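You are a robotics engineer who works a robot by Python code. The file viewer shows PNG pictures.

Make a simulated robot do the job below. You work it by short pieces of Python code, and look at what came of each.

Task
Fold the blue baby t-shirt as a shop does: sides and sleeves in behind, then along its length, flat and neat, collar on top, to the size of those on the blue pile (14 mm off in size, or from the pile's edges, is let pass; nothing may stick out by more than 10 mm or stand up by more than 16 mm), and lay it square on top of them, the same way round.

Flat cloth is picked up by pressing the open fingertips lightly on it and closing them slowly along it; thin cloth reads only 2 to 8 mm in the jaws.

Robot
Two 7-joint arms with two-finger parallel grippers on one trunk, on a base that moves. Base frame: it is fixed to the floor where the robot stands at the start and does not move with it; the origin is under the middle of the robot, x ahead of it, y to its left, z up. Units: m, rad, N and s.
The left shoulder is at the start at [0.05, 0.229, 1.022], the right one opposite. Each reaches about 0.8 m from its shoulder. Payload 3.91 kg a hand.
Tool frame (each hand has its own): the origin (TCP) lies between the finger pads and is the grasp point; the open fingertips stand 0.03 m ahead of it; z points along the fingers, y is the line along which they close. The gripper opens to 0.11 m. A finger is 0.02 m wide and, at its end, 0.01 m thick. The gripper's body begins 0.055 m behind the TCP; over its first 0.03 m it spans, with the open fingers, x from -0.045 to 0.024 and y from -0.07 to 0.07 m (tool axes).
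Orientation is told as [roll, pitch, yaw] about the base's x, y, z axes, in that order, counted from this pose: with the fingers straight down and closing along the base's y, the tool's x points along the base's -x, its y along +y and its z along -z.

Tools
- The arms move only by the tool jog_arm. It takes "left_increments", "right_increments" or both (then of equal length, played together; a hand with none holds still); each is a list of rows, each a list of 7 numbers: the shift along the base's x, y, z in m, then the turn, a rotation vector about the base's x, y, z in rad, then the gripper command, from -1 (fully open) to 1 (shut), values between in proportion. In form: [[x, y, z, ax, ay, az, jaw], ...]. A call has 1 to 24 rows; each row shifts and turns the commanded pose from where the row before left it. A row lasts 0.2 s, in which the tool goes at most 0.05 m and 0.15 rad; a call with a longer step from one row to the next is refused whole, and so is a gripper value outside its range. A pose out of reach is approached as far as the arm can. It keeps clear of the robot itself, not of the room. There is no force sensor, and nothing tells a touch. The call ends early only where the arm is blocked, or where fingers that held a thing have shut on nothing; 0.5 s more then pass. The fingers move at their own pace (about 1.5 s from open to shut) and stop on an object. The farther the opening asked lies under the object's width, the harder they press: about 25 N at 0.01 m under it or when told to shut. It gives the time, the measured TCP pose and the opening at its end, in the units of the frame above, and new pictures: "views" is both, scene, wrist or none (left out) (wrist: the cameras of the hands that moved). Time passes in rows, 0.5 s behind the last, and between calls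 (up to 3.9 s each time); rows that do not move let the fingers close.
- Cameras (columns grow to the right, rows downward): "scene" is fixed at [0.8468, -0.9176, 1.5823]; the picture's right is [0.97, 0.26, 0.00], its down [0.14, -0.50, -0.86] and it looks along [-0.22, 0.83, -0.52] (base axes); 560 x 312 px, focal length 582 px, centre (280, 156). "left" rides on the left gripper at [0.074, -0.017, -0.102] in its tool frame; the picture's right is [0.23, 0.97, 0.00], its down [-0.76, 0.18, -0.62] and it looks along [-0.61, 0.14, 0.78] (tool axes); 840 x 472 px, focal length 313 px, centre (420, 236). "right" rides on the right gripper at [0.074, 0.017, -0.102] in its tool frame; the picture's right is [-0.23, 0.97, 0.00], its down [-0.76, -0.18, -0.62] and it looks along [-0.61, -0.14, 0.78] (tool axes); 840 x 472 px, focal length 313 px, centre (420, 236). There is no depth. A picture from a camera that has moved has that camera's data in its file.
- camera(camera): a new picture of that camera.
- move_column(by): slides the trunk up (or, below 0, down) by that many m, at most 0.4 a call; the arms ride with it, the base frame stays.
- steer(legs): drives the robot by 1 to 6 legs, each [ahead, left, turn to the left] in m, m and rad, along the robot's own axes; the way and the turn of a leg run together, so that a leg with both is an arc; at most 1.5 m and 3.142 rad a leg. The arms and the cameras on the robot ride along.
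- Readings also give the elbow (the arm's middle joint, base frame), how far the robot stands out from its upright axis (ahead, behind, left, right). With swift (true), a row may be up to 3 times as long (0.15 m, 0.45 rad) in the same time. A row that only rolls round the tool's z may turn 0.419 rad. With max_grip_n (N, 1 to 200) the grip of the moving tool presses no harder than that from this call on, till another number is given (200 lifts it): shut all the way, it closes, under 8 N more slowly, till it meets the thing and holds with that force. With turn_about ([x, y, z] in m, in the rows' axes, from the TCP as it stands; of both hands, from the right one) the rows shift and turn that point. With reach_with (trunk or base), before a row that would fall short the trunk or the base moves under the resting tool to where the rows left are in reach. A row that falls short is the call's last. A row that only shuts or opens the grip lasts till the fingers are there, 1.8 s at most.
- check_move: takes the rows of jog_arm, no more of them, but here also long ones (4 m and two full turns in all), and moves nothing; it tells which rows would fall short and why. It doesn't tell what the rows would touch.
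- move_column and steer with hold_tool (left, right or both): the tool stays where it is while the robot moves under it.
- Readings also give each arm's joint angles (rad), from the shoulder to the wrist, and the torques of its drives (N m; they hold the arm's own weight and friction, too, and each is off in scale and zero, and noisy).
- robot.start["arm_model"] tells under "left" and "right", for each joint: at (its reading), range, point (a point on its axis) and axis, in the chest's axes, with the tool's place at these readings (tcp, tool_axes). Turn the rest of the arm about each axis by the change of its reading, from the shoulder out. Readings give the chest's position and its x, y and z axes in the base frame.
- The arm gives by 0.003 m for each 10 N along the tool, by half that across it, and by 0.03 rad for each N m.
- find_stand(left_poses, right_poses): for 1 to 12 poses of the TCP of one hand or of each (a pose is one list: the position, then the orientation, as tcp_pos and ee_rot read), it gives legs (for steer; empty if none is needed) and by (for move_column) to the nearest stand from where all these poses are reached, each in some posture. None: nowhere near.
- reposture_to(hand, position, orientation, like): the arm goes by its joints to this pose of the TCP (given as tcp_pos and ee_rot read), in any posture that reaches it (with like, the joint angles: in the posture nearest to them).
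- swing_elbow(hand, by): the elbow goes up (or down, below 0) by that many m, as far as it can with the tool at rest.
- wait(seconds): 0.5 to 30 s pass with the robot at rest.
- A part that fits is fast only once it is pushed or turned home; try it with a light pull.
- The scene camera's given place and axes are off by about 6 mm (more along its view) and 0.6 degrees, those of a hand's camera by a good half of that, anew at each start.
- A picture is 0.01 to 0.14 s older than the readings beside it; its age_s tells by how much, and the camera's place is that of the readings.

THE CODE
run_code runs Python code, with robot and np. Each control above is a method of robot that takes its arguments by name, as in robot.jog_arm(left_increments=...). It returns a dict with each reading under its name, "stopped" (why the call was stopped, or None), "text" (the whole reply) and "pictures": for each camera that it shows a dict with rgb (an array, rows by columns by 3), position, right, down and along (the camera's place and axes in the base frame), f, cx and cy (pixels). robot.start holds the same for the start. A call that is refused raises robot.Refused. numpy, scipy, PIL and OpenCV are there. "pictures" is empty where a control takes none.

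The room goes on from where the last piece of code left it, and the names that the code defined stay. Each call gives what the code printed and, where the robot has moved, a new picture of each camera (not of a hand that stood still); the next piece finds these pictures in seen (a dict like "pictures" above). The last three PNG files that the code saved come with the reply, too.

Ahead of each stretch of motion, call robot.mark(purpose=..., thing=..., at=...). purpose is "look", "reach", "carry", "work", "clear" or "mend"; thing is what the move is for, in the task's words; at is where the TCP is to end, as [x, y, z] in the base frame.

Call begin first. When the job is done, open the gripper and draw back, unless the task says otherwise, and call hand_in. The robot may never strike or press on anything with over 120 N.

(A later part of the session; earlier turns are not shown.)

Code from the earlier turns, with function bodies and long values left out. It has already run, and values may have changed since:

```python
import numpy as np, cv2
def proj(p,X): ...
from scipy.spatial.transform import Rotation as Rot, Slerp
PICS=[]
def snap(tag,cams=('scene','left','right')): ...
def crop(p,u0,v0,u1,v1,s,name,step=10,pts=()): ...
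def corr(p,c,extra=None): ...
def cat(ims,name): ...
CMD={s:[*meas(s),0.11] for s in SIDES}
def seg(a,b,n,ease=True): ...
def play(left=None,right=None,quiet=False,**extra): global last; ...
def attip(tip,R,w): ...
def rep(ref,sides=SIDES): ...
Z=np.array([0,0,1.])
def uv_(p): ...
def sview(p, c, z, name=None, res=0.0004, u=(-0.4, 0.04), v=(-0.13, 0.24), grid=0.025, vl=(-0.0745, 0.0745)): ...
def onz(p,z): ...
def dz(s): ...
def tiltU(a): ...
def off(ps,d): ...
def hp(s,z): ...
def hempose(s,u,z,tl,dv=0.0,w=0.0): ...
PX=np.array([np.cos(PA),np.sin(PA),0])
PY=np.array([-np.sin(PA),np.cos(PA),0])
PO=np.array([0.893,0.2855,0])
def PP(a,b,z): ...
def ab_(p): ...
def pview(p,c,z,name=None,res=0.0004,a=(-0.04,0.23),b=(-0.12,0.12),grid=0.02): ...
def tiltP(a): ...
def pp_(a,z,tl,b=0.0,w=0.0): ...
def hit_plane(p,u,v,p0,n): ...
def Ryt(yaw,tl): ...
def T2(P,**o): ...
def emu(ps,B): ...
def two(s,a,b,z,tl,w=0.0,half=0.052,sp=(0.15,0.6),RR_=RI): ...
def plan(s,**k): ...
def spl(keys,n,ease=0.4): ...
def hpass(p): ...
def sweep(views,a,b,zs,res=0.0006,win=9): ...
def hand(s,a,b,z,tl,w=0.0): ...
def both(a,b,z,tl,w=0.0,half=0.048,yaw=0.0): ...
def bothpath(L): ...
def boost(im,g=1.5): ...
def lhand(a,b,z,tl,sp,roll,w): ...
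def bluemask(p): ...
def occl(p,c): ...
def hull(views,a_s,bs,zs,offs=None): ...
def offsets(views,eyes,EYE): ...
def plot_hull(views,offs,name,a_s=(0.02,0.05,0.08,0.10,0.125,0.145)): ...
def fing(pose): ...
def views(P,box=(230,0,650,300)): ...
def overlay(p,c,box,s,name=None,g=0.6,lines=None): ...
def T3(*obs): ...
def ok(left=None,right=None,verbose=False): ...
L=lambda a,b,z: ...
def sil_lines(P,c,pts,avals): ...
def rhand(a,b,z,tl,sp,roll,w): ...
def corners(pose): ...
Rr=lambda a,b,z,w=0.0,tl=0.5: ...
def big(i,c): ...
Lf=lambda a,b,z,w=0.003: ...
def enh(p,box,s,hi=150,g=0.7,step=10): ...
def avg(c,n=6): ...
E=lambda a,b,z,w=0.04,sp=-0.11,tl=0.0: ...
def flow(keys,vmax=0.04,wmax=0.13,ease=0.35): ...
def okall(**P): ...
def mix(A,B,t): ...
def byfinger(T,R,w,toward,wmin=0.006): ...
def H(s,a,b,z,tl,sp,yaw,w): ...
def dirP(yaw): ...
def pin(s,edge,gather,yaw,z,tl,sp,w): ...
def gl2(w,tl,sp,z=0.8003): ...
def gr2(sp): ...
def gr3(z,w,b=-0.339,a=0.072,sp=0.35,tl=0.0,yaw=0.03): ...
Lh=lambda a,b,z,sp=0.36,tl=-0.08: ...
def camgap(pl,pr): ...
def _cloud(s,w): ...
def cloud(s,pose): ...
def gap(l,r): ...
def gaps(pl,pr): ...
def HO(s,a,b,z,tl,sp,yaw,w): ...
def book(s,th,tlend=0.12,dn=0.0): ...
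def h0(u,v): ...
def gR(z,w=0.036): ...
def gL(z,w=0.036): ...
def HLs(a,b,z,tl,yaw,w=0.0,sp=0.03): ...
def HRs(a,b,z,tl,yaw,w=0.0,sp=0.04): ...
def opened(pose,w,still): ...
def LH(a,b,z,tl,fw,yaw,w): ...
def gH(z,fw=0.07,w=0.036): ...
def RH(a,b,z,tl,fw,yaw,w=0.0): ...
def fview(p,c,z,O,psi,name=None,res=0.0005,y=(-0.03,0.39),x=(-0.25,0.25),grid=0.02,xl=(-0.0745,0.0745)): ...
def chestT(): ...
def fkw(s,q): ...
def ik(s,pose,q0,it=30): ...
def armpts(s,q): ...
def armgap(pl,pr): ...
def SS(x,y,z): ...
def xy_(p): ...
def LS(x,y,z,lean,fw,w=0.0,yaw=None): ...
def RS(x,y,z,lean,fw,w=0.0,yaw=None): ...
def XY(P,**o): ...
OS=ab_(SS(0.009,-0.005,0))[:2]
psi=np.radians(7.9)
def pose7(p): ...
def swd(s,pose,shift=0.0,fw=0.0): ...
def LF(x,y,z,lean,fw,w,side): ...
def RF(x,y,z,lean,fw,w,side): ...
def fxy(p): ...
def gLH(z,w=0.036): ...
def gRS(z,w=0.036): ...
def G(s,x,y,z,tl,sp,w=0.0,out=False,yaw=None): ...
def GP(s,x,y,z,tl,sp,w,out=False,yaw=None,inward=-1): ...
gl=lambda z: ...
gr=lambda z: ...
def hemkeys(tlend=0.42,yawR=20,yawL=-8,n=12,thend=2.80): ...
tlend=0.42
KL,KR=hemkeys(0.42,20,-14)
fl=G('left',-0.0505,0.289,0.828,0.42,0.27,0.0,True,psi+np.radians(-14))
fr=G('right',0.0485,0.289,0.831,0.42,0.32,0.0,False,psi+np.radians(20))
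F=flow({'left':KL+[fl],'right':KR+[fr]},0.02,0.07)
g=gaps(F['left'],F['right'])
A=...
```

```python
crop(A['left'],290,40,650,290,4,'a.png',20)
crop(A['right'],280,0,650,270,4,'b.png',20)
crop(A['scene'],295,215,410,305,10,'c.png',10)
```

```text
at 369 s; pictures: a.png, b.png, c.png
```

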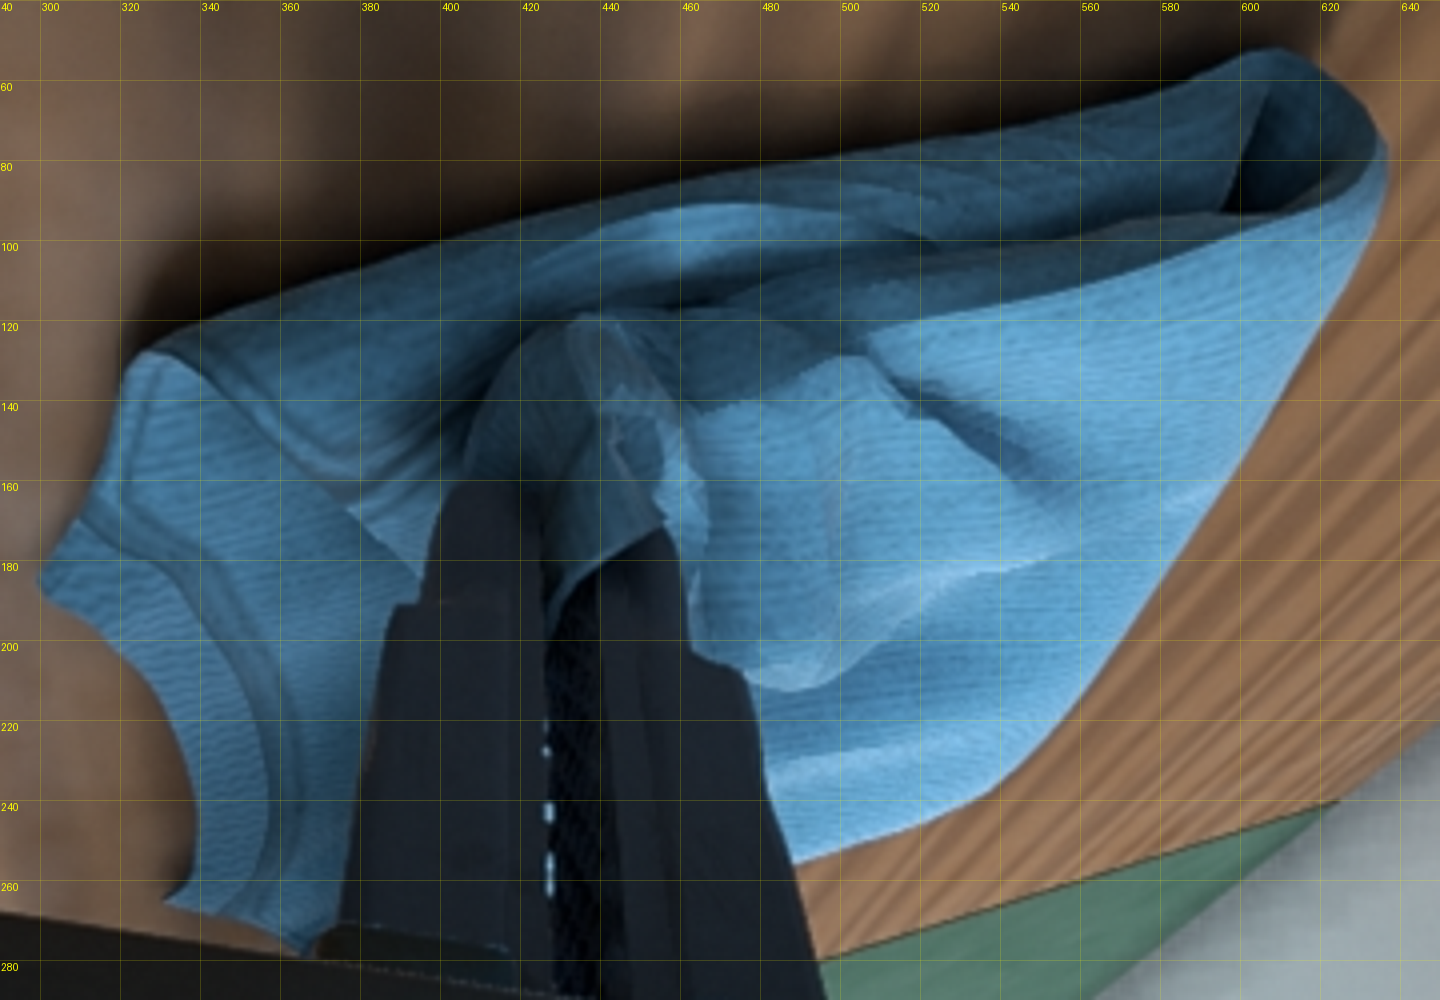

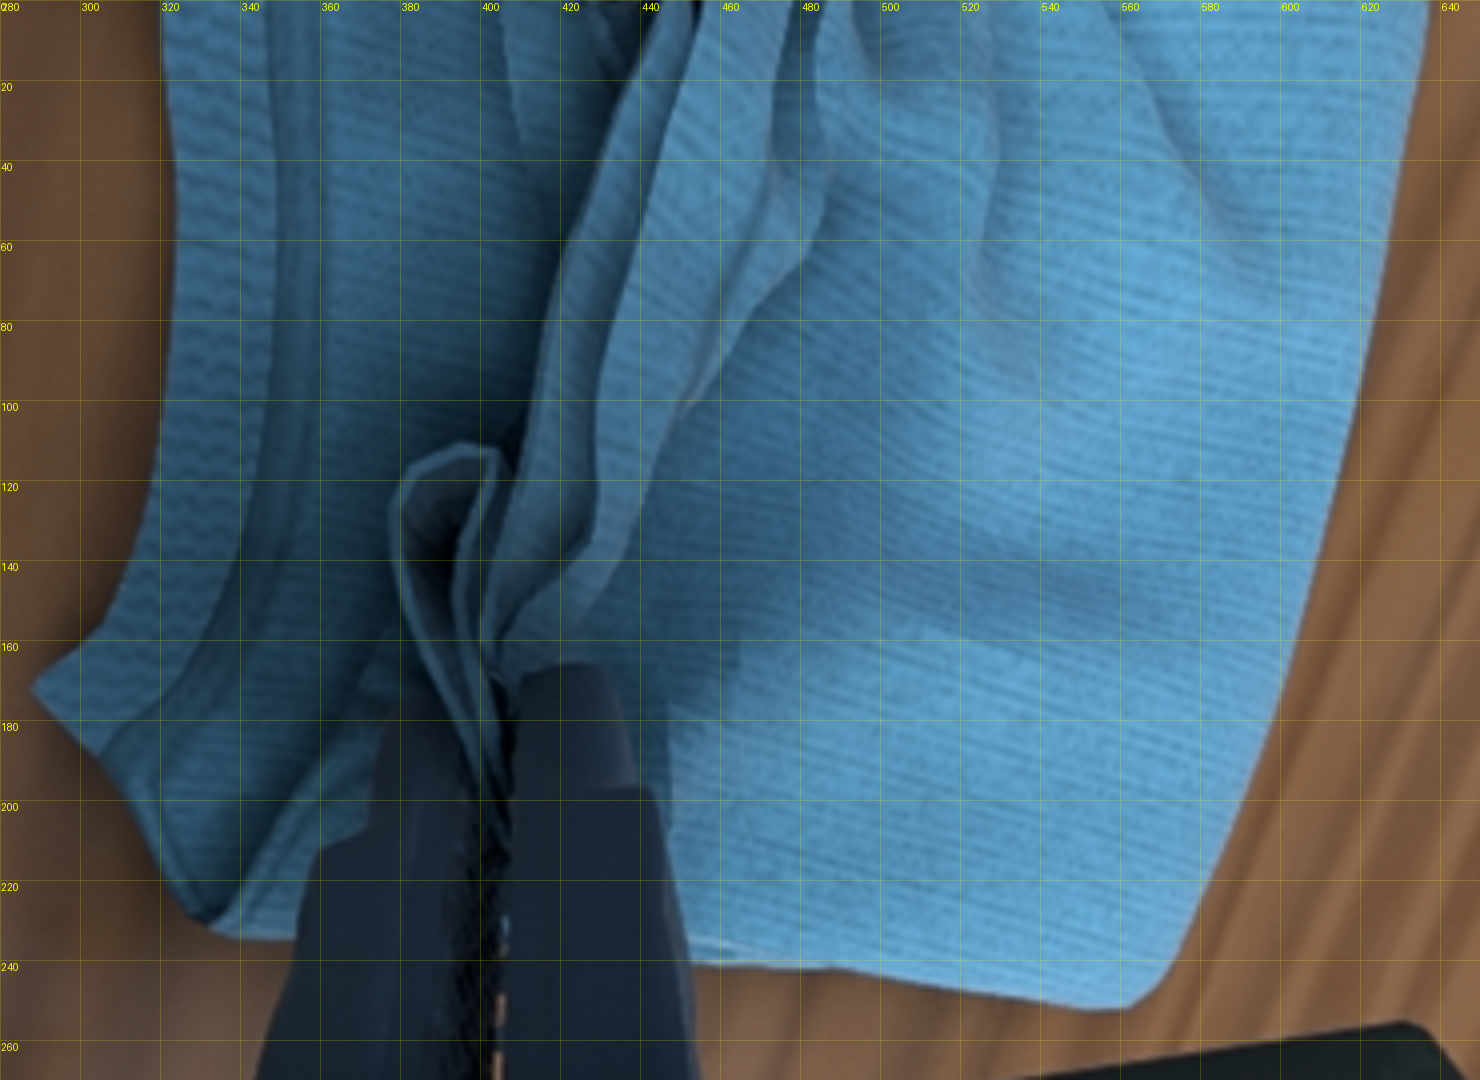

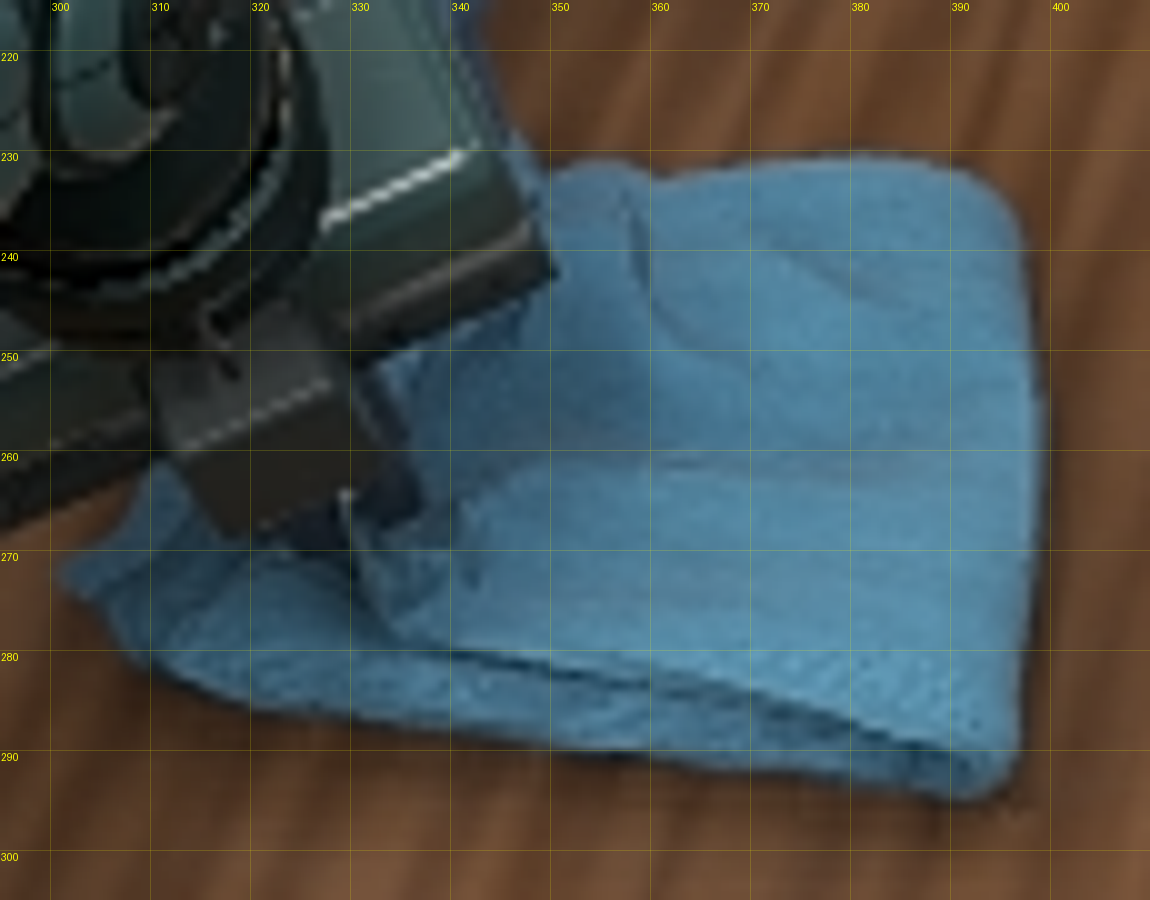

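```python
def ik7(s,pose,q0,it=40):
    q,e=ik(s,pose,q0)
    if abs(q[6])<=2.998: return q,e
    q=np.array(q0,float);q[6]=np.sign(q[6])*2.998
    for _ in range(it):
        p,R,_p=fkw(s,q); e=np.r_[pose[0]-p,0.3*Rot.from_matrix(pose[1]@R.T).as_rotvec()]
        if np.linalg.norm(e)<2e-4: break
        J=np.zeros((6,6))
        for i in range(6):
            d=q.copy();d[i]+=1e-4;p2,R2,_p=fkw(s,d);J[:,i]=np.r_[p2-p,0.3*Rot.from_matrix(R2@R.T).as_rotvec()]/1e-4
        q[:6]+=J.T@np.linalg.solve(J@J.T+1e-4*np.eye(6),e)
    return q,np.linalg.norm(e)
def elbows(s,poses):
    q=last[s+'_joint angles'];o=[]
    for p in poses:
        q,e=ik7(s,p,q);o.append(np.r_[ab_(fkw(s,q)[2][3]),q[6],q[3]])
    return np.round(o,3)
print(fxy(CMD['left']),fxy(CMD['right']))
def FL(x,y,z,tl,yw,w,sp=0.27): return GP('left',x,y,z,tl,sp,w,True,psi+np.radians(yw),+1)
def FR(x,y,z,tl,yw,w,sp=0.32): return GP('right',x,y,z,tl,sp,w,False,psi+np.radians(yw),+1)
sl=[FL(-0.049,0.284,0.829,0.40,-15,0.0),FL(-0.049,0.284,0.829,0.34,-16,0.018),FL(-0.051,0.298,0.822,0.18,-20,0.018),FL(-0.054,0.332,0.818,0.05,-26,0.018),FL(-0.054,0.335,0.86,0.0,-28,0.03)]
sr=[FR(0.046,0.284,0.832,0.40,20,0.0),FR(0.046,0.284,0.832,0.34,20,0.018),FR(0.049,0.298,0.825,0.18,22,0.018),FR(0.053,0.332,0.821,0.05,24,0.018),FR(0.055,0.335,0.863,0.0,25,0.03)]
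for p in sl: print(fxy(p))
print(elbows('left',sl)); print(gaps(sl,sr),ok(left=sl,right=sr))
```

```text
[array([-0.052 ,  0.2952,  0.8251]), array([-0.049 ,  0.2828,  0.8309])] [array([0.0507, 0.295 , 0.8281]), array([0.0463, 0.283 , 0.8339])]
[array([-0.0523,  0.2965,  0.8235]), array([-0.049,  0.284,  0.829])]
[array([-0.0563,  0.3094,  0.8197]), array([-0.049,  0.284,  0.829])]
[array([-0.0604,  0.3239,  0.817 ]), array([-0.051,  0.298,  0.822])]
[array([-0.0663,  0.3571,  0.8166]), array([-0.054,  0.332,  0.818])]
[array([-0.0728,  0.3703,  0.86  ]), array([-0.054,  0.335,  0.86 ])]
[[-0.216  0.032  0.893  2.973  2.339]
 [-0.216  0.032  0.893  2.96   2.32 ]
 [-0.214  0.028  0.893  2.897  2.245]
 [-0.212  0.02   0.89   2.873  2.236]
 [-0.196  0.006  0.912  2.918  2.206]]
[0.063 0.063 0.055 0.047 0.049] True
at 374 s; pictures: scene
```

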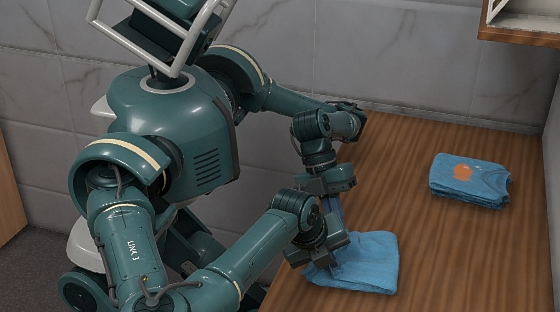

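```python
robot.mark(purpose='work',thing='hem of the blue baby t-shirt (let go and smooth it)',at=[float(x) for x in sr[3][0]])
pl=[sl[0],mix(sl[0],sl[1],0.5),sl[1],sl[1]];pr=[sr[0],mix(sr[0],sr[1],0.5),sr[1],sr[1]]
play(pl,pr,quiet=True)
P=snap('hem opened 2')
F=flow({'left':sl[2:],'right':sr[2:]},0.01,0.06,0.2)
if okall(**F):
    play(**F)
    A={c:avg(c,4) for c in ('scene','left','right')}; PICS.append(('hem stroked 2',A))
    cat([fview(A[c],c,0.81,OS,psi,None,0.0005,(0.1,0.39),(-0.14,0.14)) for c in ('scene','left','right')],'a.png')
    crop(A['scene'],295,215,410,305,10,'c.png',10)
```

```text
t 378.8 stopped None base [0.357, -0.0106, -0.061] chest [0.3573, -0.01, 1.0208] out [0.4, 0.3, 0.42, 0.51]
left [0.6584, 0.0012, 0.8882] [-0.003, -0.269, -1.981] w 0.0308 elb [0.7048, 0.3232, 0.9561]
   q [1.309, 0.471, -1.126, 2.201, -1.508, 1.707, 2.915] tau [11.71, 0.16, 4.55, -0.52, 0.1, -0.1, 0.13]
right [0.6694, -0.1388, 0.8906] [0.003, 0.324, -1.04] w 0.0297 elb [0.598, -0.4739, 1.0472]
   q [1.686, 0.85, -1.518, 2.194, -1.194, 1.412, -0.819] tau [7.82, -0.61, 8.64, -1.9, 0.25, -0.04, 0.02]
left meas-cmd [ 0.     -0.0012 -0.0007] [ 0.002  0.002 -0.003]
right meas-cmd [-0.0002  0.0008 -0.0009] [ 0.005 -0.     0.013]
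at 379 s; pictures: scene, right, left, a.png, c.png
```

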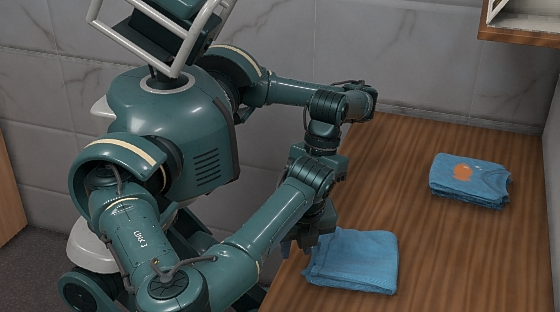

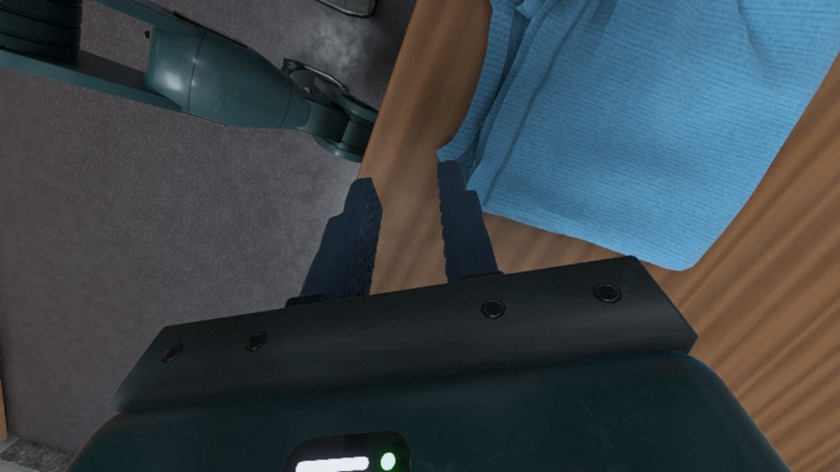

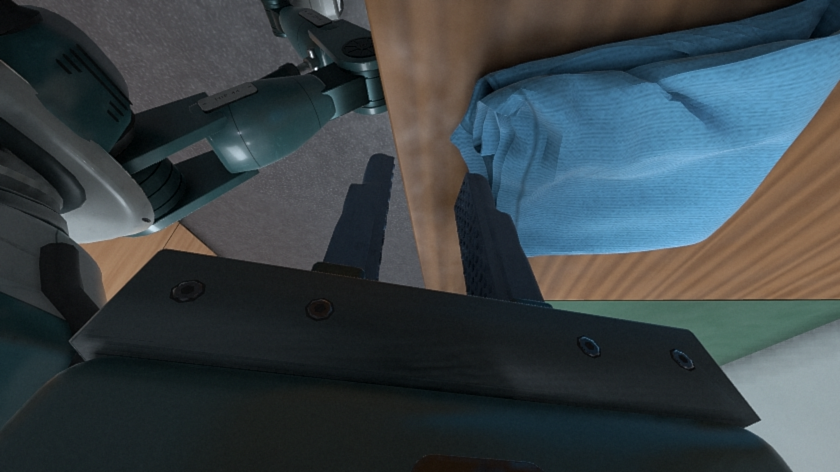

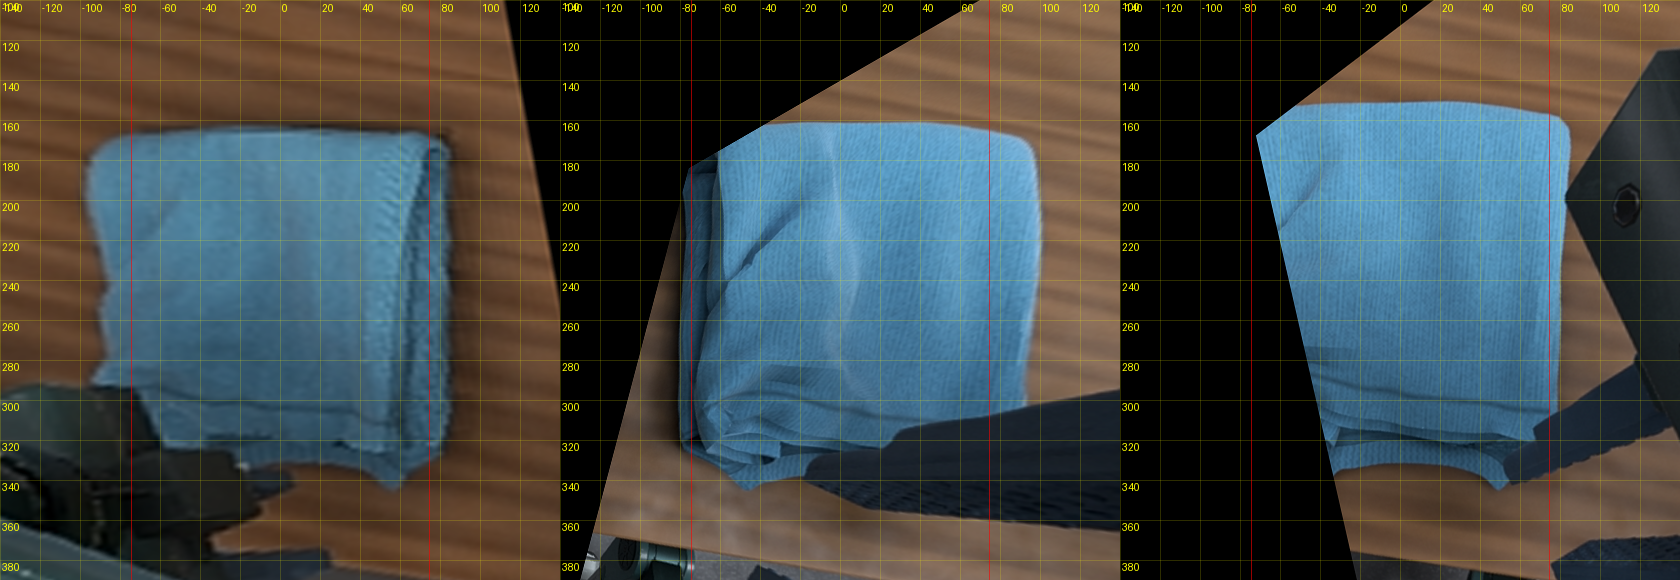

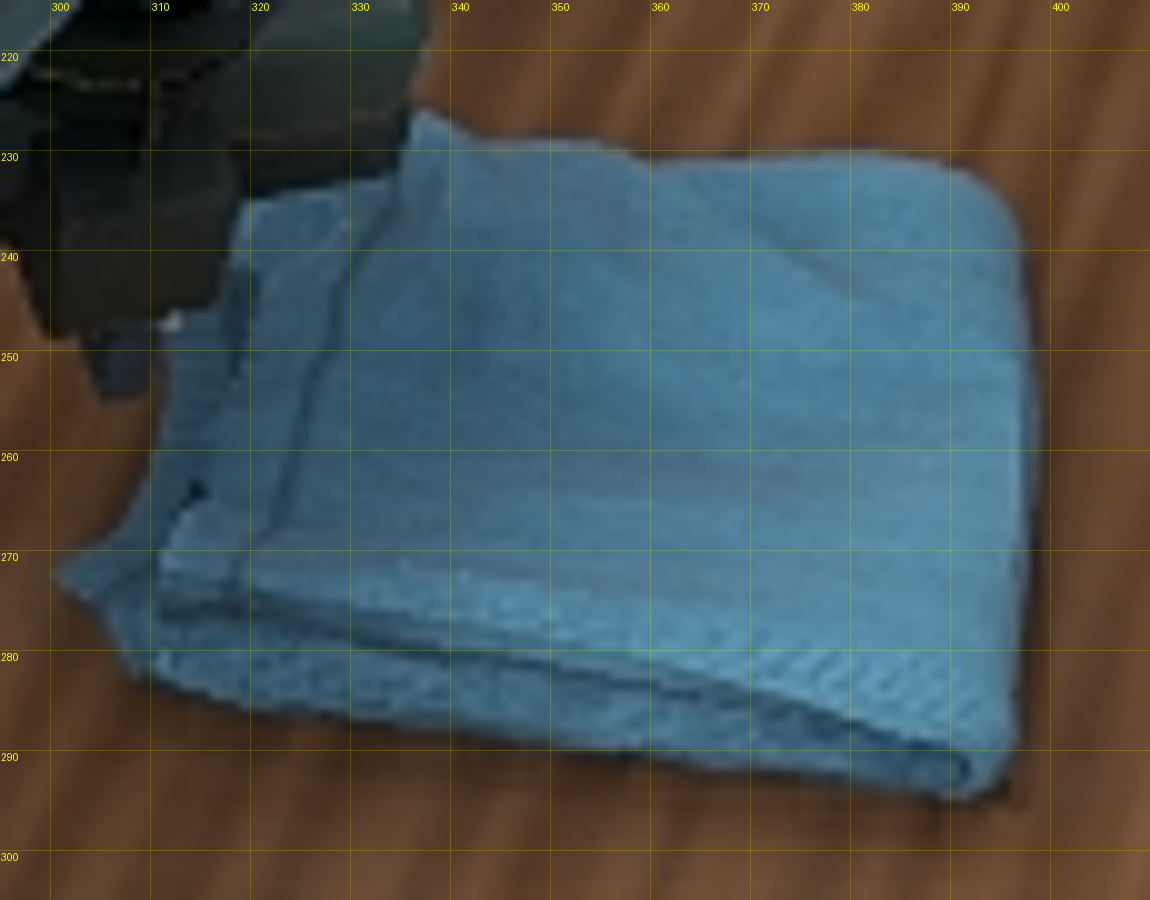

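```python
crop(A['left'],440,50,640,270,5,'a.png',10)
crop(A['right'],420,0,660,240,4,'b.png',10)
print('hem R corner',XY(A,scene=(311,272),right=(483,209)))
print('hem stitch R',XY(A,scene=(318.5,272),right=(497,212)))
print('crease end',XY(A,scene=(383,246),left=(727,133),right=(782,80)))
print('collar tip R',XY(A,scene=(300.5,272.5),right=(437,152)))
```

```text
hem R corner (array([0.0732, 0.3169, 0.8324]), array([0.0066, 0.0066]))
hem stitch R (array([0.0722, 0.306 , 0.833 ]), array([0.0039, 0.0039]))
crease end (array([-0.0266,  0.1975,  0.8266]), array([0.0022, 0.0101, 0.0082]))
collar tip R (array([0.05  , 0.3453, 0.8034]), array([0.0008, 0.0008]))
at 379 s; pictures: a.png, b.png
```

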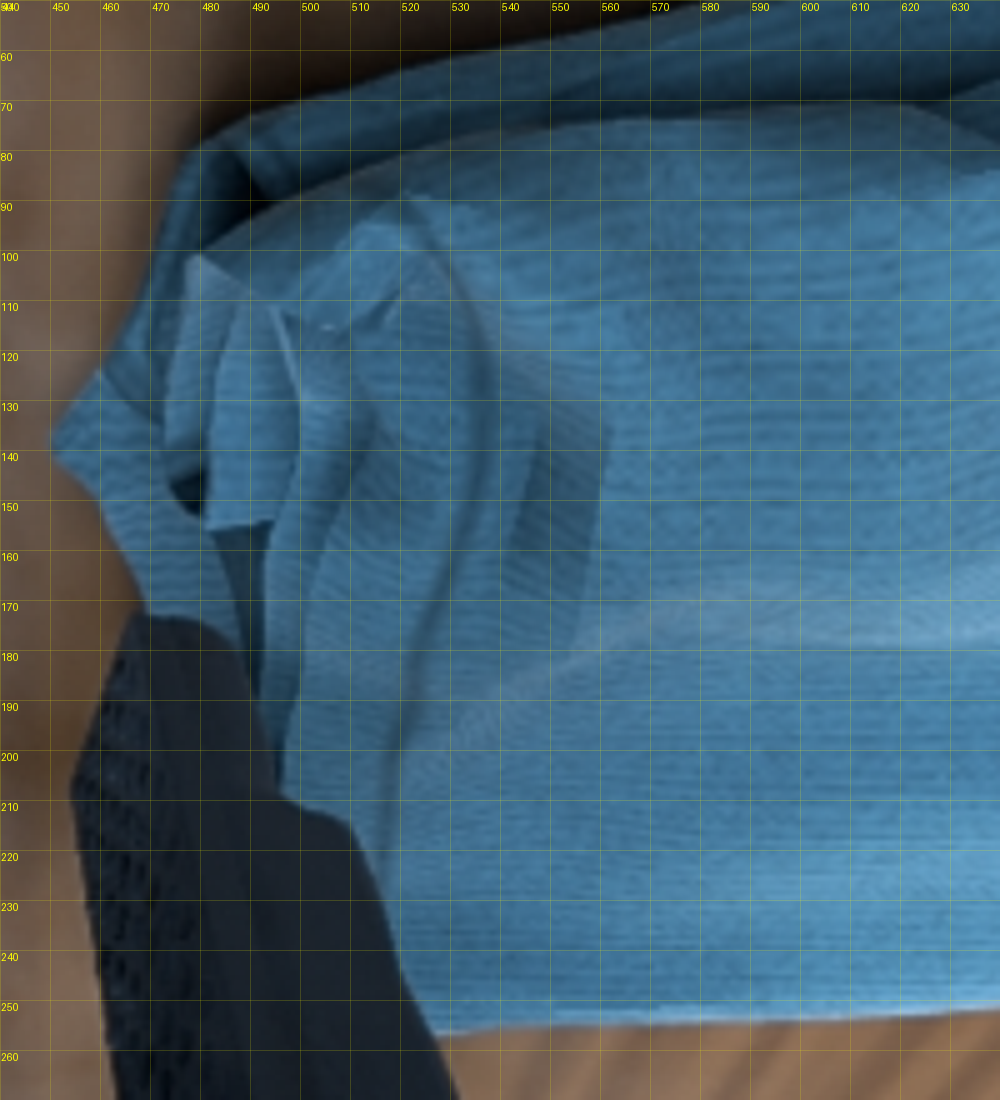

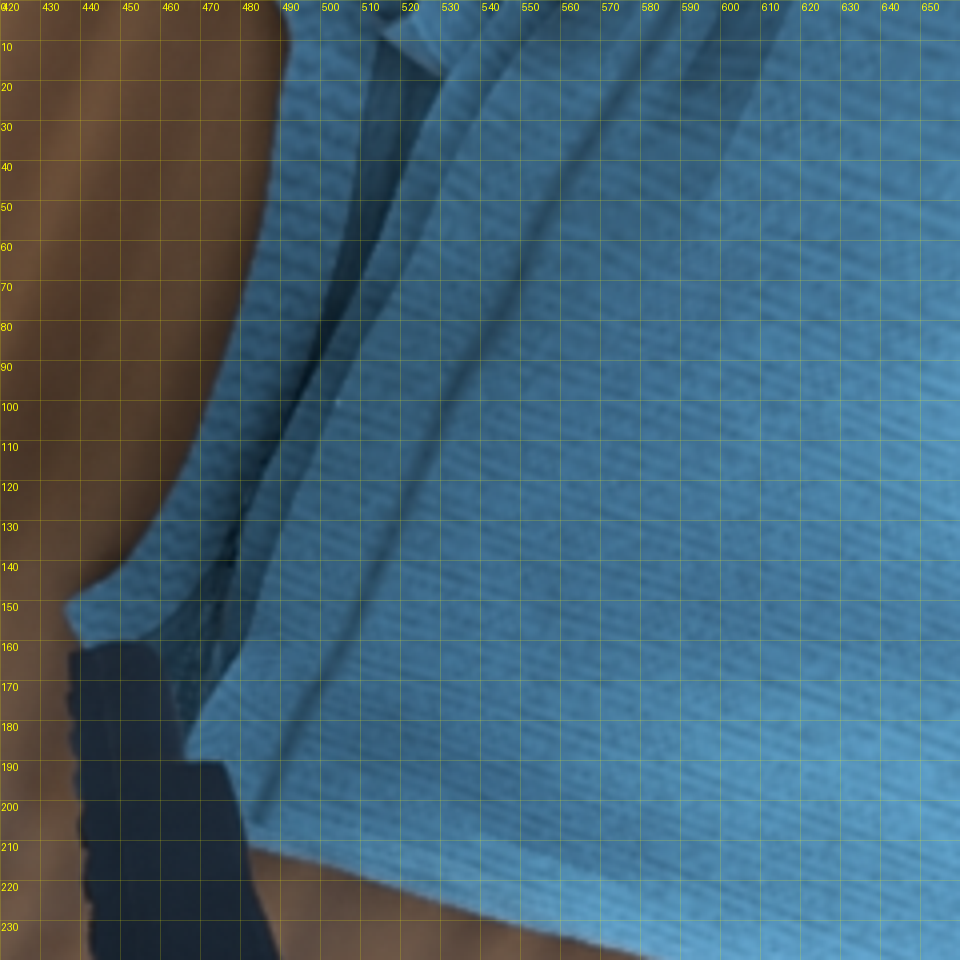

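```python
S0=PICS[20][1]['scene']; S1=avg('scene',8)
o=[np.mean([PICS[i][1]['scene']['rgb'] for i in (0,1,3,4,5,13,16,17,20)],0).round().astype(np.uint8)]
S0=dict(S0);S0['rgb']=o[0]
cat([enh(S0,(420,140,525,220),8,170,0.8,10),enh(S1,(420,140,525,220),8,170,0.8,10)],'a.png')
V0=pview(S0,'scene',0.843,None,0.0004,(-0.03,0.21),(-0.16,0.10));V1=pview(S1,'scene',0.843,None,0.0004,(-0.03,0.21),(-0.16,0.10))
cat([V0,V1],'b.png')
def topwarp(S,z=0.843,res=0.001,a=(-0.02,0.2),b=(-0.11,0.09)):
    p=corr(S,'scene');Hh=int((a[1]-a[0])/res);W=int((b[1]-b[0])/res)
    as_=a[1]-(np.arange(Hh)+.5)*res;bs=b[1]-(np.arange(W)+.5)*res
    XX=PO[None,None]+as_[:,None,None]*PX+bs[None,:,None]*PY;XX[...,2]=z
    uv=proj(p,XX).astype(np.float32)
    return cv2.remap(p['rgb'],uv[...,0]-.5,uv[...,1]-.5,cv2.INTER_CUBIC).astype(np.float32),as_,bs
W0,as_,bs=topwarp(S0);W1,_,_=topwarp(S1)
from scipy.optimize import minimize
from scipy.ndimage import map_coordinates,gaussian_filter
AA,BB=np.meshgrid(as_,bs,indexing='ij'); msk=(AA>-0.006)&(AA<0.188)&(BB>-0.07)&(BB<0.085)
def feat(W): return gaussian_filter((W[...,2]-W[...,0])/(W.sum(2)+1)*3+0.6*W[...,1]/np.median(W[...,1]),1.0)
f0=feat(W0);f1=feat(W1)
def cost(v,f0=f0):
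    c,s=np.cos(v[2]),np.sin(v[2]);a=AA[msk]-0.09;b=BB[msk]
    a2=0.09+c*a-s*b+v[0];b2=s*a+c*b+v[1]
    g=map_coordinates(f1,[(as_[0]-a2)/0.001,(bs[0]-b2)/0.001],order=1,mode='nearest')
    return 1-np.corrcoef(g,f0[msk])[0,1]
def pilepose(S):
    global f1
    f1=feat(topwarp(S)[0])
    r=minimize(lambda v:cost(v*[0.01,0.01,0.05]),[0,-0.8,-0.6],method='Nelder-Mead'); return r.x*[10,10,np.degrees(0.05)],r.fun
print('top shirt: da, db (mm), turn (deg)',pilepose(S1))
```

```text
top shirt: da, db (mm), turn (deg) (array([ -0.9515, -15.5692,  -3.413 ]), np.float64(0.003919595676203813))
at 379 s; pictures: a.png, b.png
```

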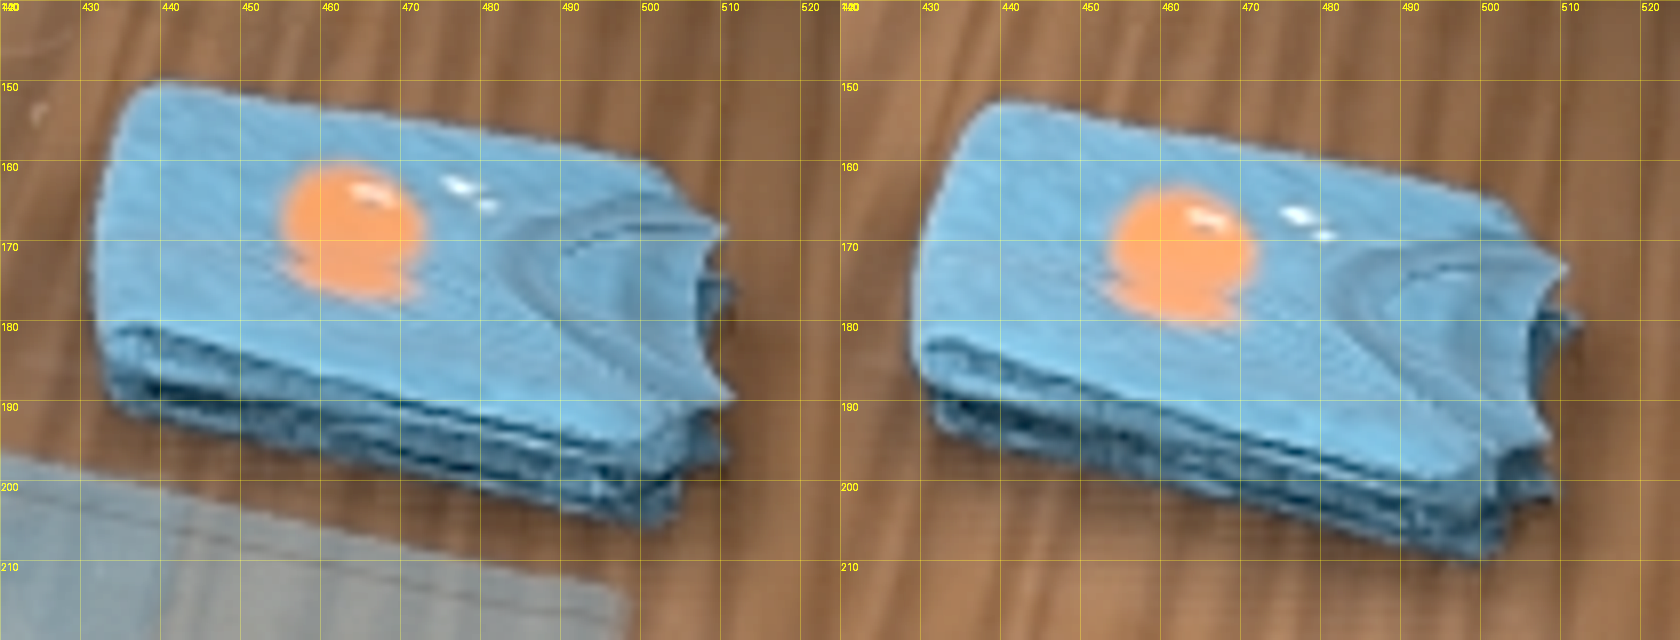

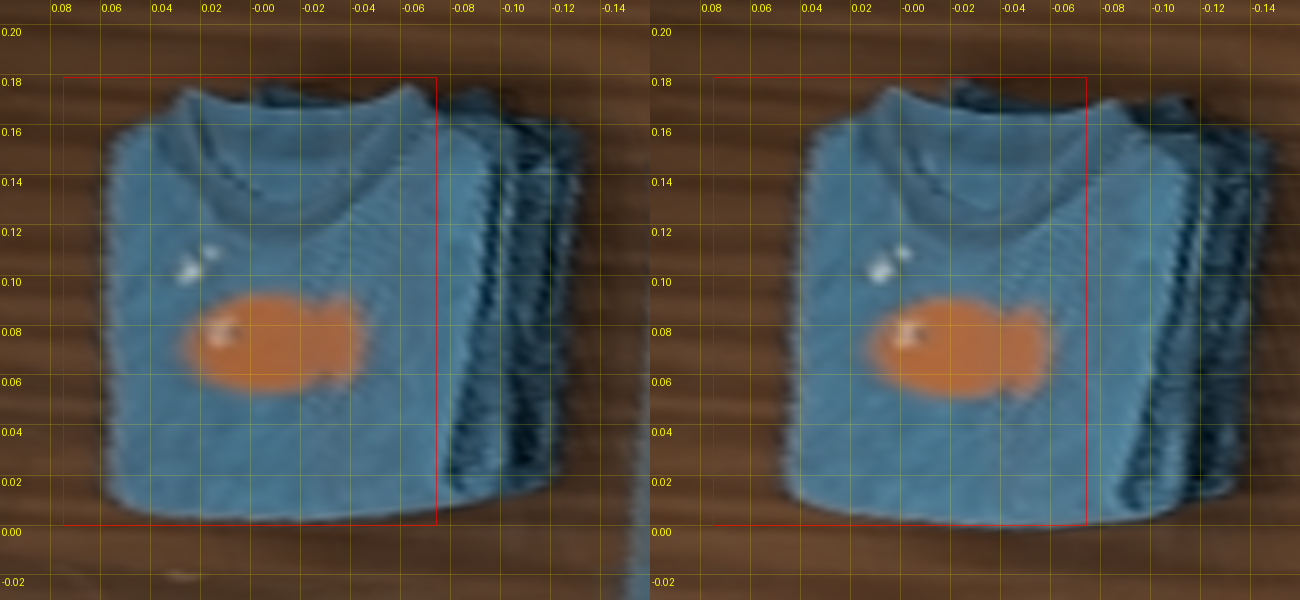

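```python
def PU(b,z,w=0.09,yaw=0.0,a=0.085): return HO('left',a,b,z,0.0,0.0,yaw,w)
k1=attip(PP(-0.12,-0.24,0.89),mix(CMD['left'],PU(0,0),0.4)[1],0.05)
F=flow({'left':[k1,PU(-0.135,0.86),PU(-0.124,0.812)]},0.04,0.1)
push=seg(PU(-0.124,0.812),PU(-0.092,0.812),8)
print(len(F['left']),gaps(F['left'],[CMD['right']]*len(F['left'])).min(),okall(left=F['left']+push),swd('left',PU(-0.09,0.812)))
print(corners(PU(-0.087,0.812)))
print(elbows('left',F['left'][::3]+[push[-1]]))
```

```text
13 0.058 True 0.5523316305697614
(array([[ 0.015, -0.132,  0.897],
       [ 0.015, -0.132,  0.927],
       [ 0.155, -0.132,  0.897],
       [ 0.155, -0.132,  0.927],
       [ 0.015, -0.063,  0.897],
       [ 0.015, -0.063,  0.927],
       [ 0.155, -0.063,  0.897],
       [ 0.155, -0.063,  0.927]]), array([[ 0.03 , -0.097,  0.812],
       [ 0.14 , -0.097,  0.812],
       [ 0.03 , -0.077,  0.812],
       [ 0.14 , -0.077,  0.812]]))
[[-0.193  0.036  0.963  2.88   2.161]
 [-0.198  0.054  0.985  2.725  1.943]
 [-0.191  0.044  0.998  2.41   1.509]
 [-0.174  0.005  1.014  2.136  1.019]
 [-0.179  0.014  0.989  2.118  1.013]
 [-0.186  0.031  0.989  2.062  1.017]]
at 379 s; pictures: scene
```

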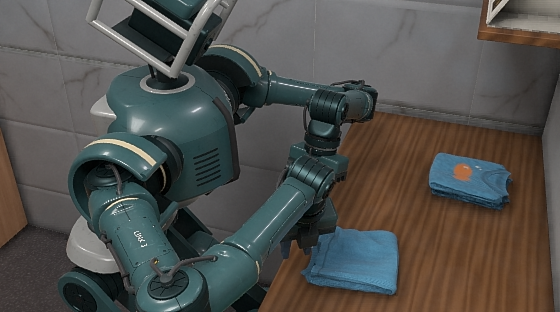

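```python
robot.mark(purpose='mend',thing='blue pile (push it back to where it stood)',at=[float(x) for x in PU(-0.088,0.812)[0]])
push=seg(PU(-0.124,0.812),PU(-0.094,0.812),8)
play(left=F['left'],quiet=True); ref=last
play(left=push); rep(ref,('left',))
S1=avg('scene',6); Lp_=avg('left',3)
cat([enh(S0,(420,140,525,220),8,170,0.8,10),enh(S1,(420,140,525,220),8,170,0.8,10)],'a.png')
print(pilepose(S1))
```

```text
t 383.9 stopped None base [0.3571, -0.0106, -0.061] chest [0.3573, -0.01, 1.0194] out [0.66, 0.3, 0.43, 0.51]
left [0.9725, 0.1857, 0.8418] [-0.002, 0.002, -1.632] w 0.0896 elb [0.7099, 0.3289, 1.007]
   q [1.517, 0.496, -1.408, 1.011, -1.684, 1.663, 2.077] tau [16.58, 0.46, 4.36, -0.03, -0.09, 0.38, 0.11]
right [0.6696, -0.139, 0.8908] [0.005, 0.325, -1.042] w 0.0297 elb [0.5981, -0.474, 1.0492]
   q [1.702, 0.85, -1.529, 2.192, -1.185, 1.407, -0.822] tau [7.38, -1.07, 8.06, -1.53, 0.21, -0.11, 0.06]
left meas-cmd [ 0.0001 -0.0011 -0.0002] [ 0.002  0.002 -0.004]
left tip z cmd 0.8120 meas 0.8118 d [ 0.0001 -0.0011 -0.0002] Fz -0.5 [16.58, 0.46, 4.36, -0.03, -0.09, 0.38, 0.11] w 0.0896
(array([-3.0017, -1.4939, -1.9695]), np.float64(0.33894389072254316))
at 384 s; pictures: scene, left, a.png
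```

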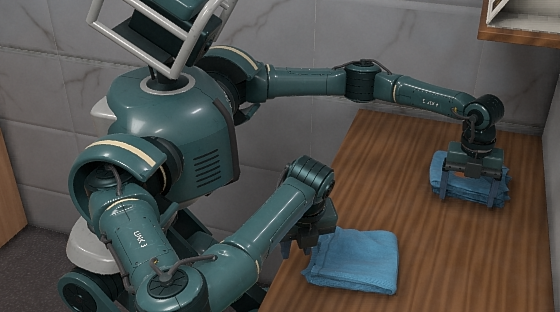

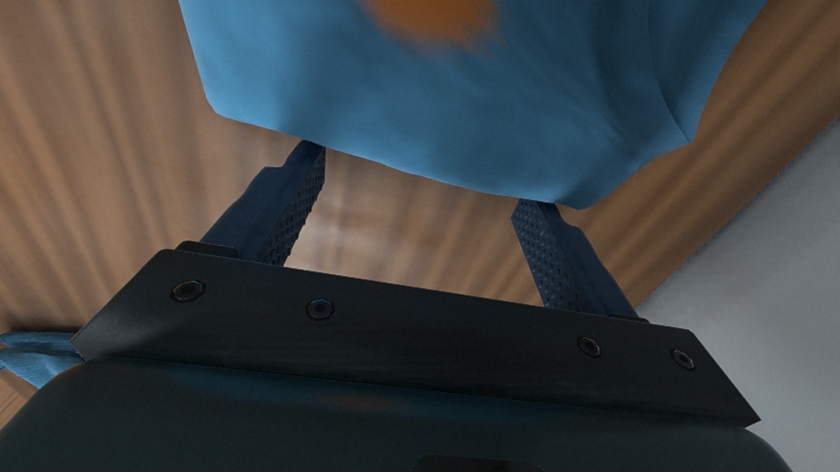

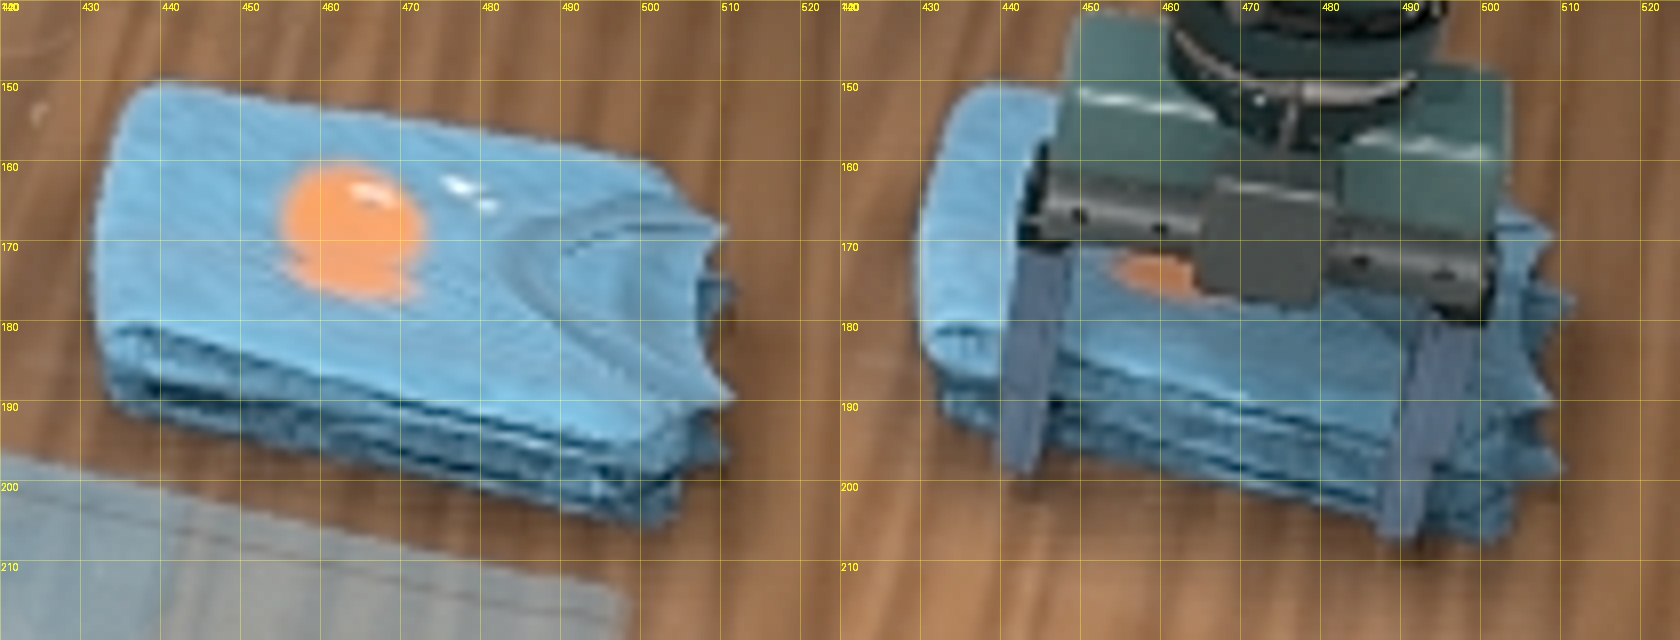

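```python
play(left=seg(CMD['left'],PU(-0.089,0.812),3),quiet=True)
hovL=G('left',-0.058,0.325,0.875,-0.03,0.27,0.05,True,psi+np.radians(-25))
k1=attip(PP(-0.03,-0.19,0.90),mix(PU(0,0),hovL,0.5)[1],0.06)
F=flow({'left':[PU(-0.10,0.82),PU(-0.112,0.87,0.08),k1,hovL]},0.04,0.1)
g=gaps(F['left'],[CMD['right']]*len(F['left']));print(len(g),g.min())
if g.min()>0.03 and okall(**F):
    robot.mark(purpose='reach',thing='folded blue baby t-shirt (shoulder corners)',at=[float(x) for x in hovL[0]-Z*0.07])
    k=int(len(g)*0.62)
    play(left=F['left'][:k],quiet=True); Pm={c:avg(c,4) for c in ('scene','left')}; PICS.append(('pile pushed back, on the way',Pm))
    play(left=F['left'][k:])
    A={c:avg(c,5) for c in ('scene','left','right')}; PICS.append(('above open end',A))
    print(pilepose(A['scene']))
    cat([enh(S0,(420,140,525,220),8,170,0.8,10),enh(A['scene'],(420,140,525,220),8,170,0.8,10)],'a.png')
    cat([fview(A[c],c,0.81,OS,psi,None,0.0005,(0.1,0.39),(-0.14,0.14)) for c in ('scene','left','right')],'b.png')
```

```text
12 0.05
t 388.5 stopped None base [0.3571, -0.0106, -0.061] chest [0.3572, -0.0098, 1.021] out [0.4, 0.3, 0.43, 0.51]
left [0.687, -0.003, 0.9033] [-0.026, -0.264, -1.922] w 0.0514 elb [0.7083, 0.3341, 1.0171]
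   q [1.538, 0.515, -1.309, 2.086, -1.375, 1.552, 2.864] tau [11.28, 0.35, 5.22, -1.77, 0.09, 0.0, 0.09]
right [0.6696, -0.1389, 0.8909] [0.004, 0.325, -1.042] w 0.0297 elb [0.5979, -0.474, 1.0499]
   q [1.698, 0.85, -1.532, 2.194, -1.19, 1.405, -0.822] tau [7.18, -0.87, 8.02, -1.16, 0.16, -0.15, -0.03]
left meas-cmd [ 0.0002 -0.0021 -0.0006] [ 0.004 -0.007 -0.002]
(array([-3.5421,  0.6798,  0.0041]), np.float64(0.004569536453084777))
at 388 s; pictures: scene, left, a.png, b.png
```

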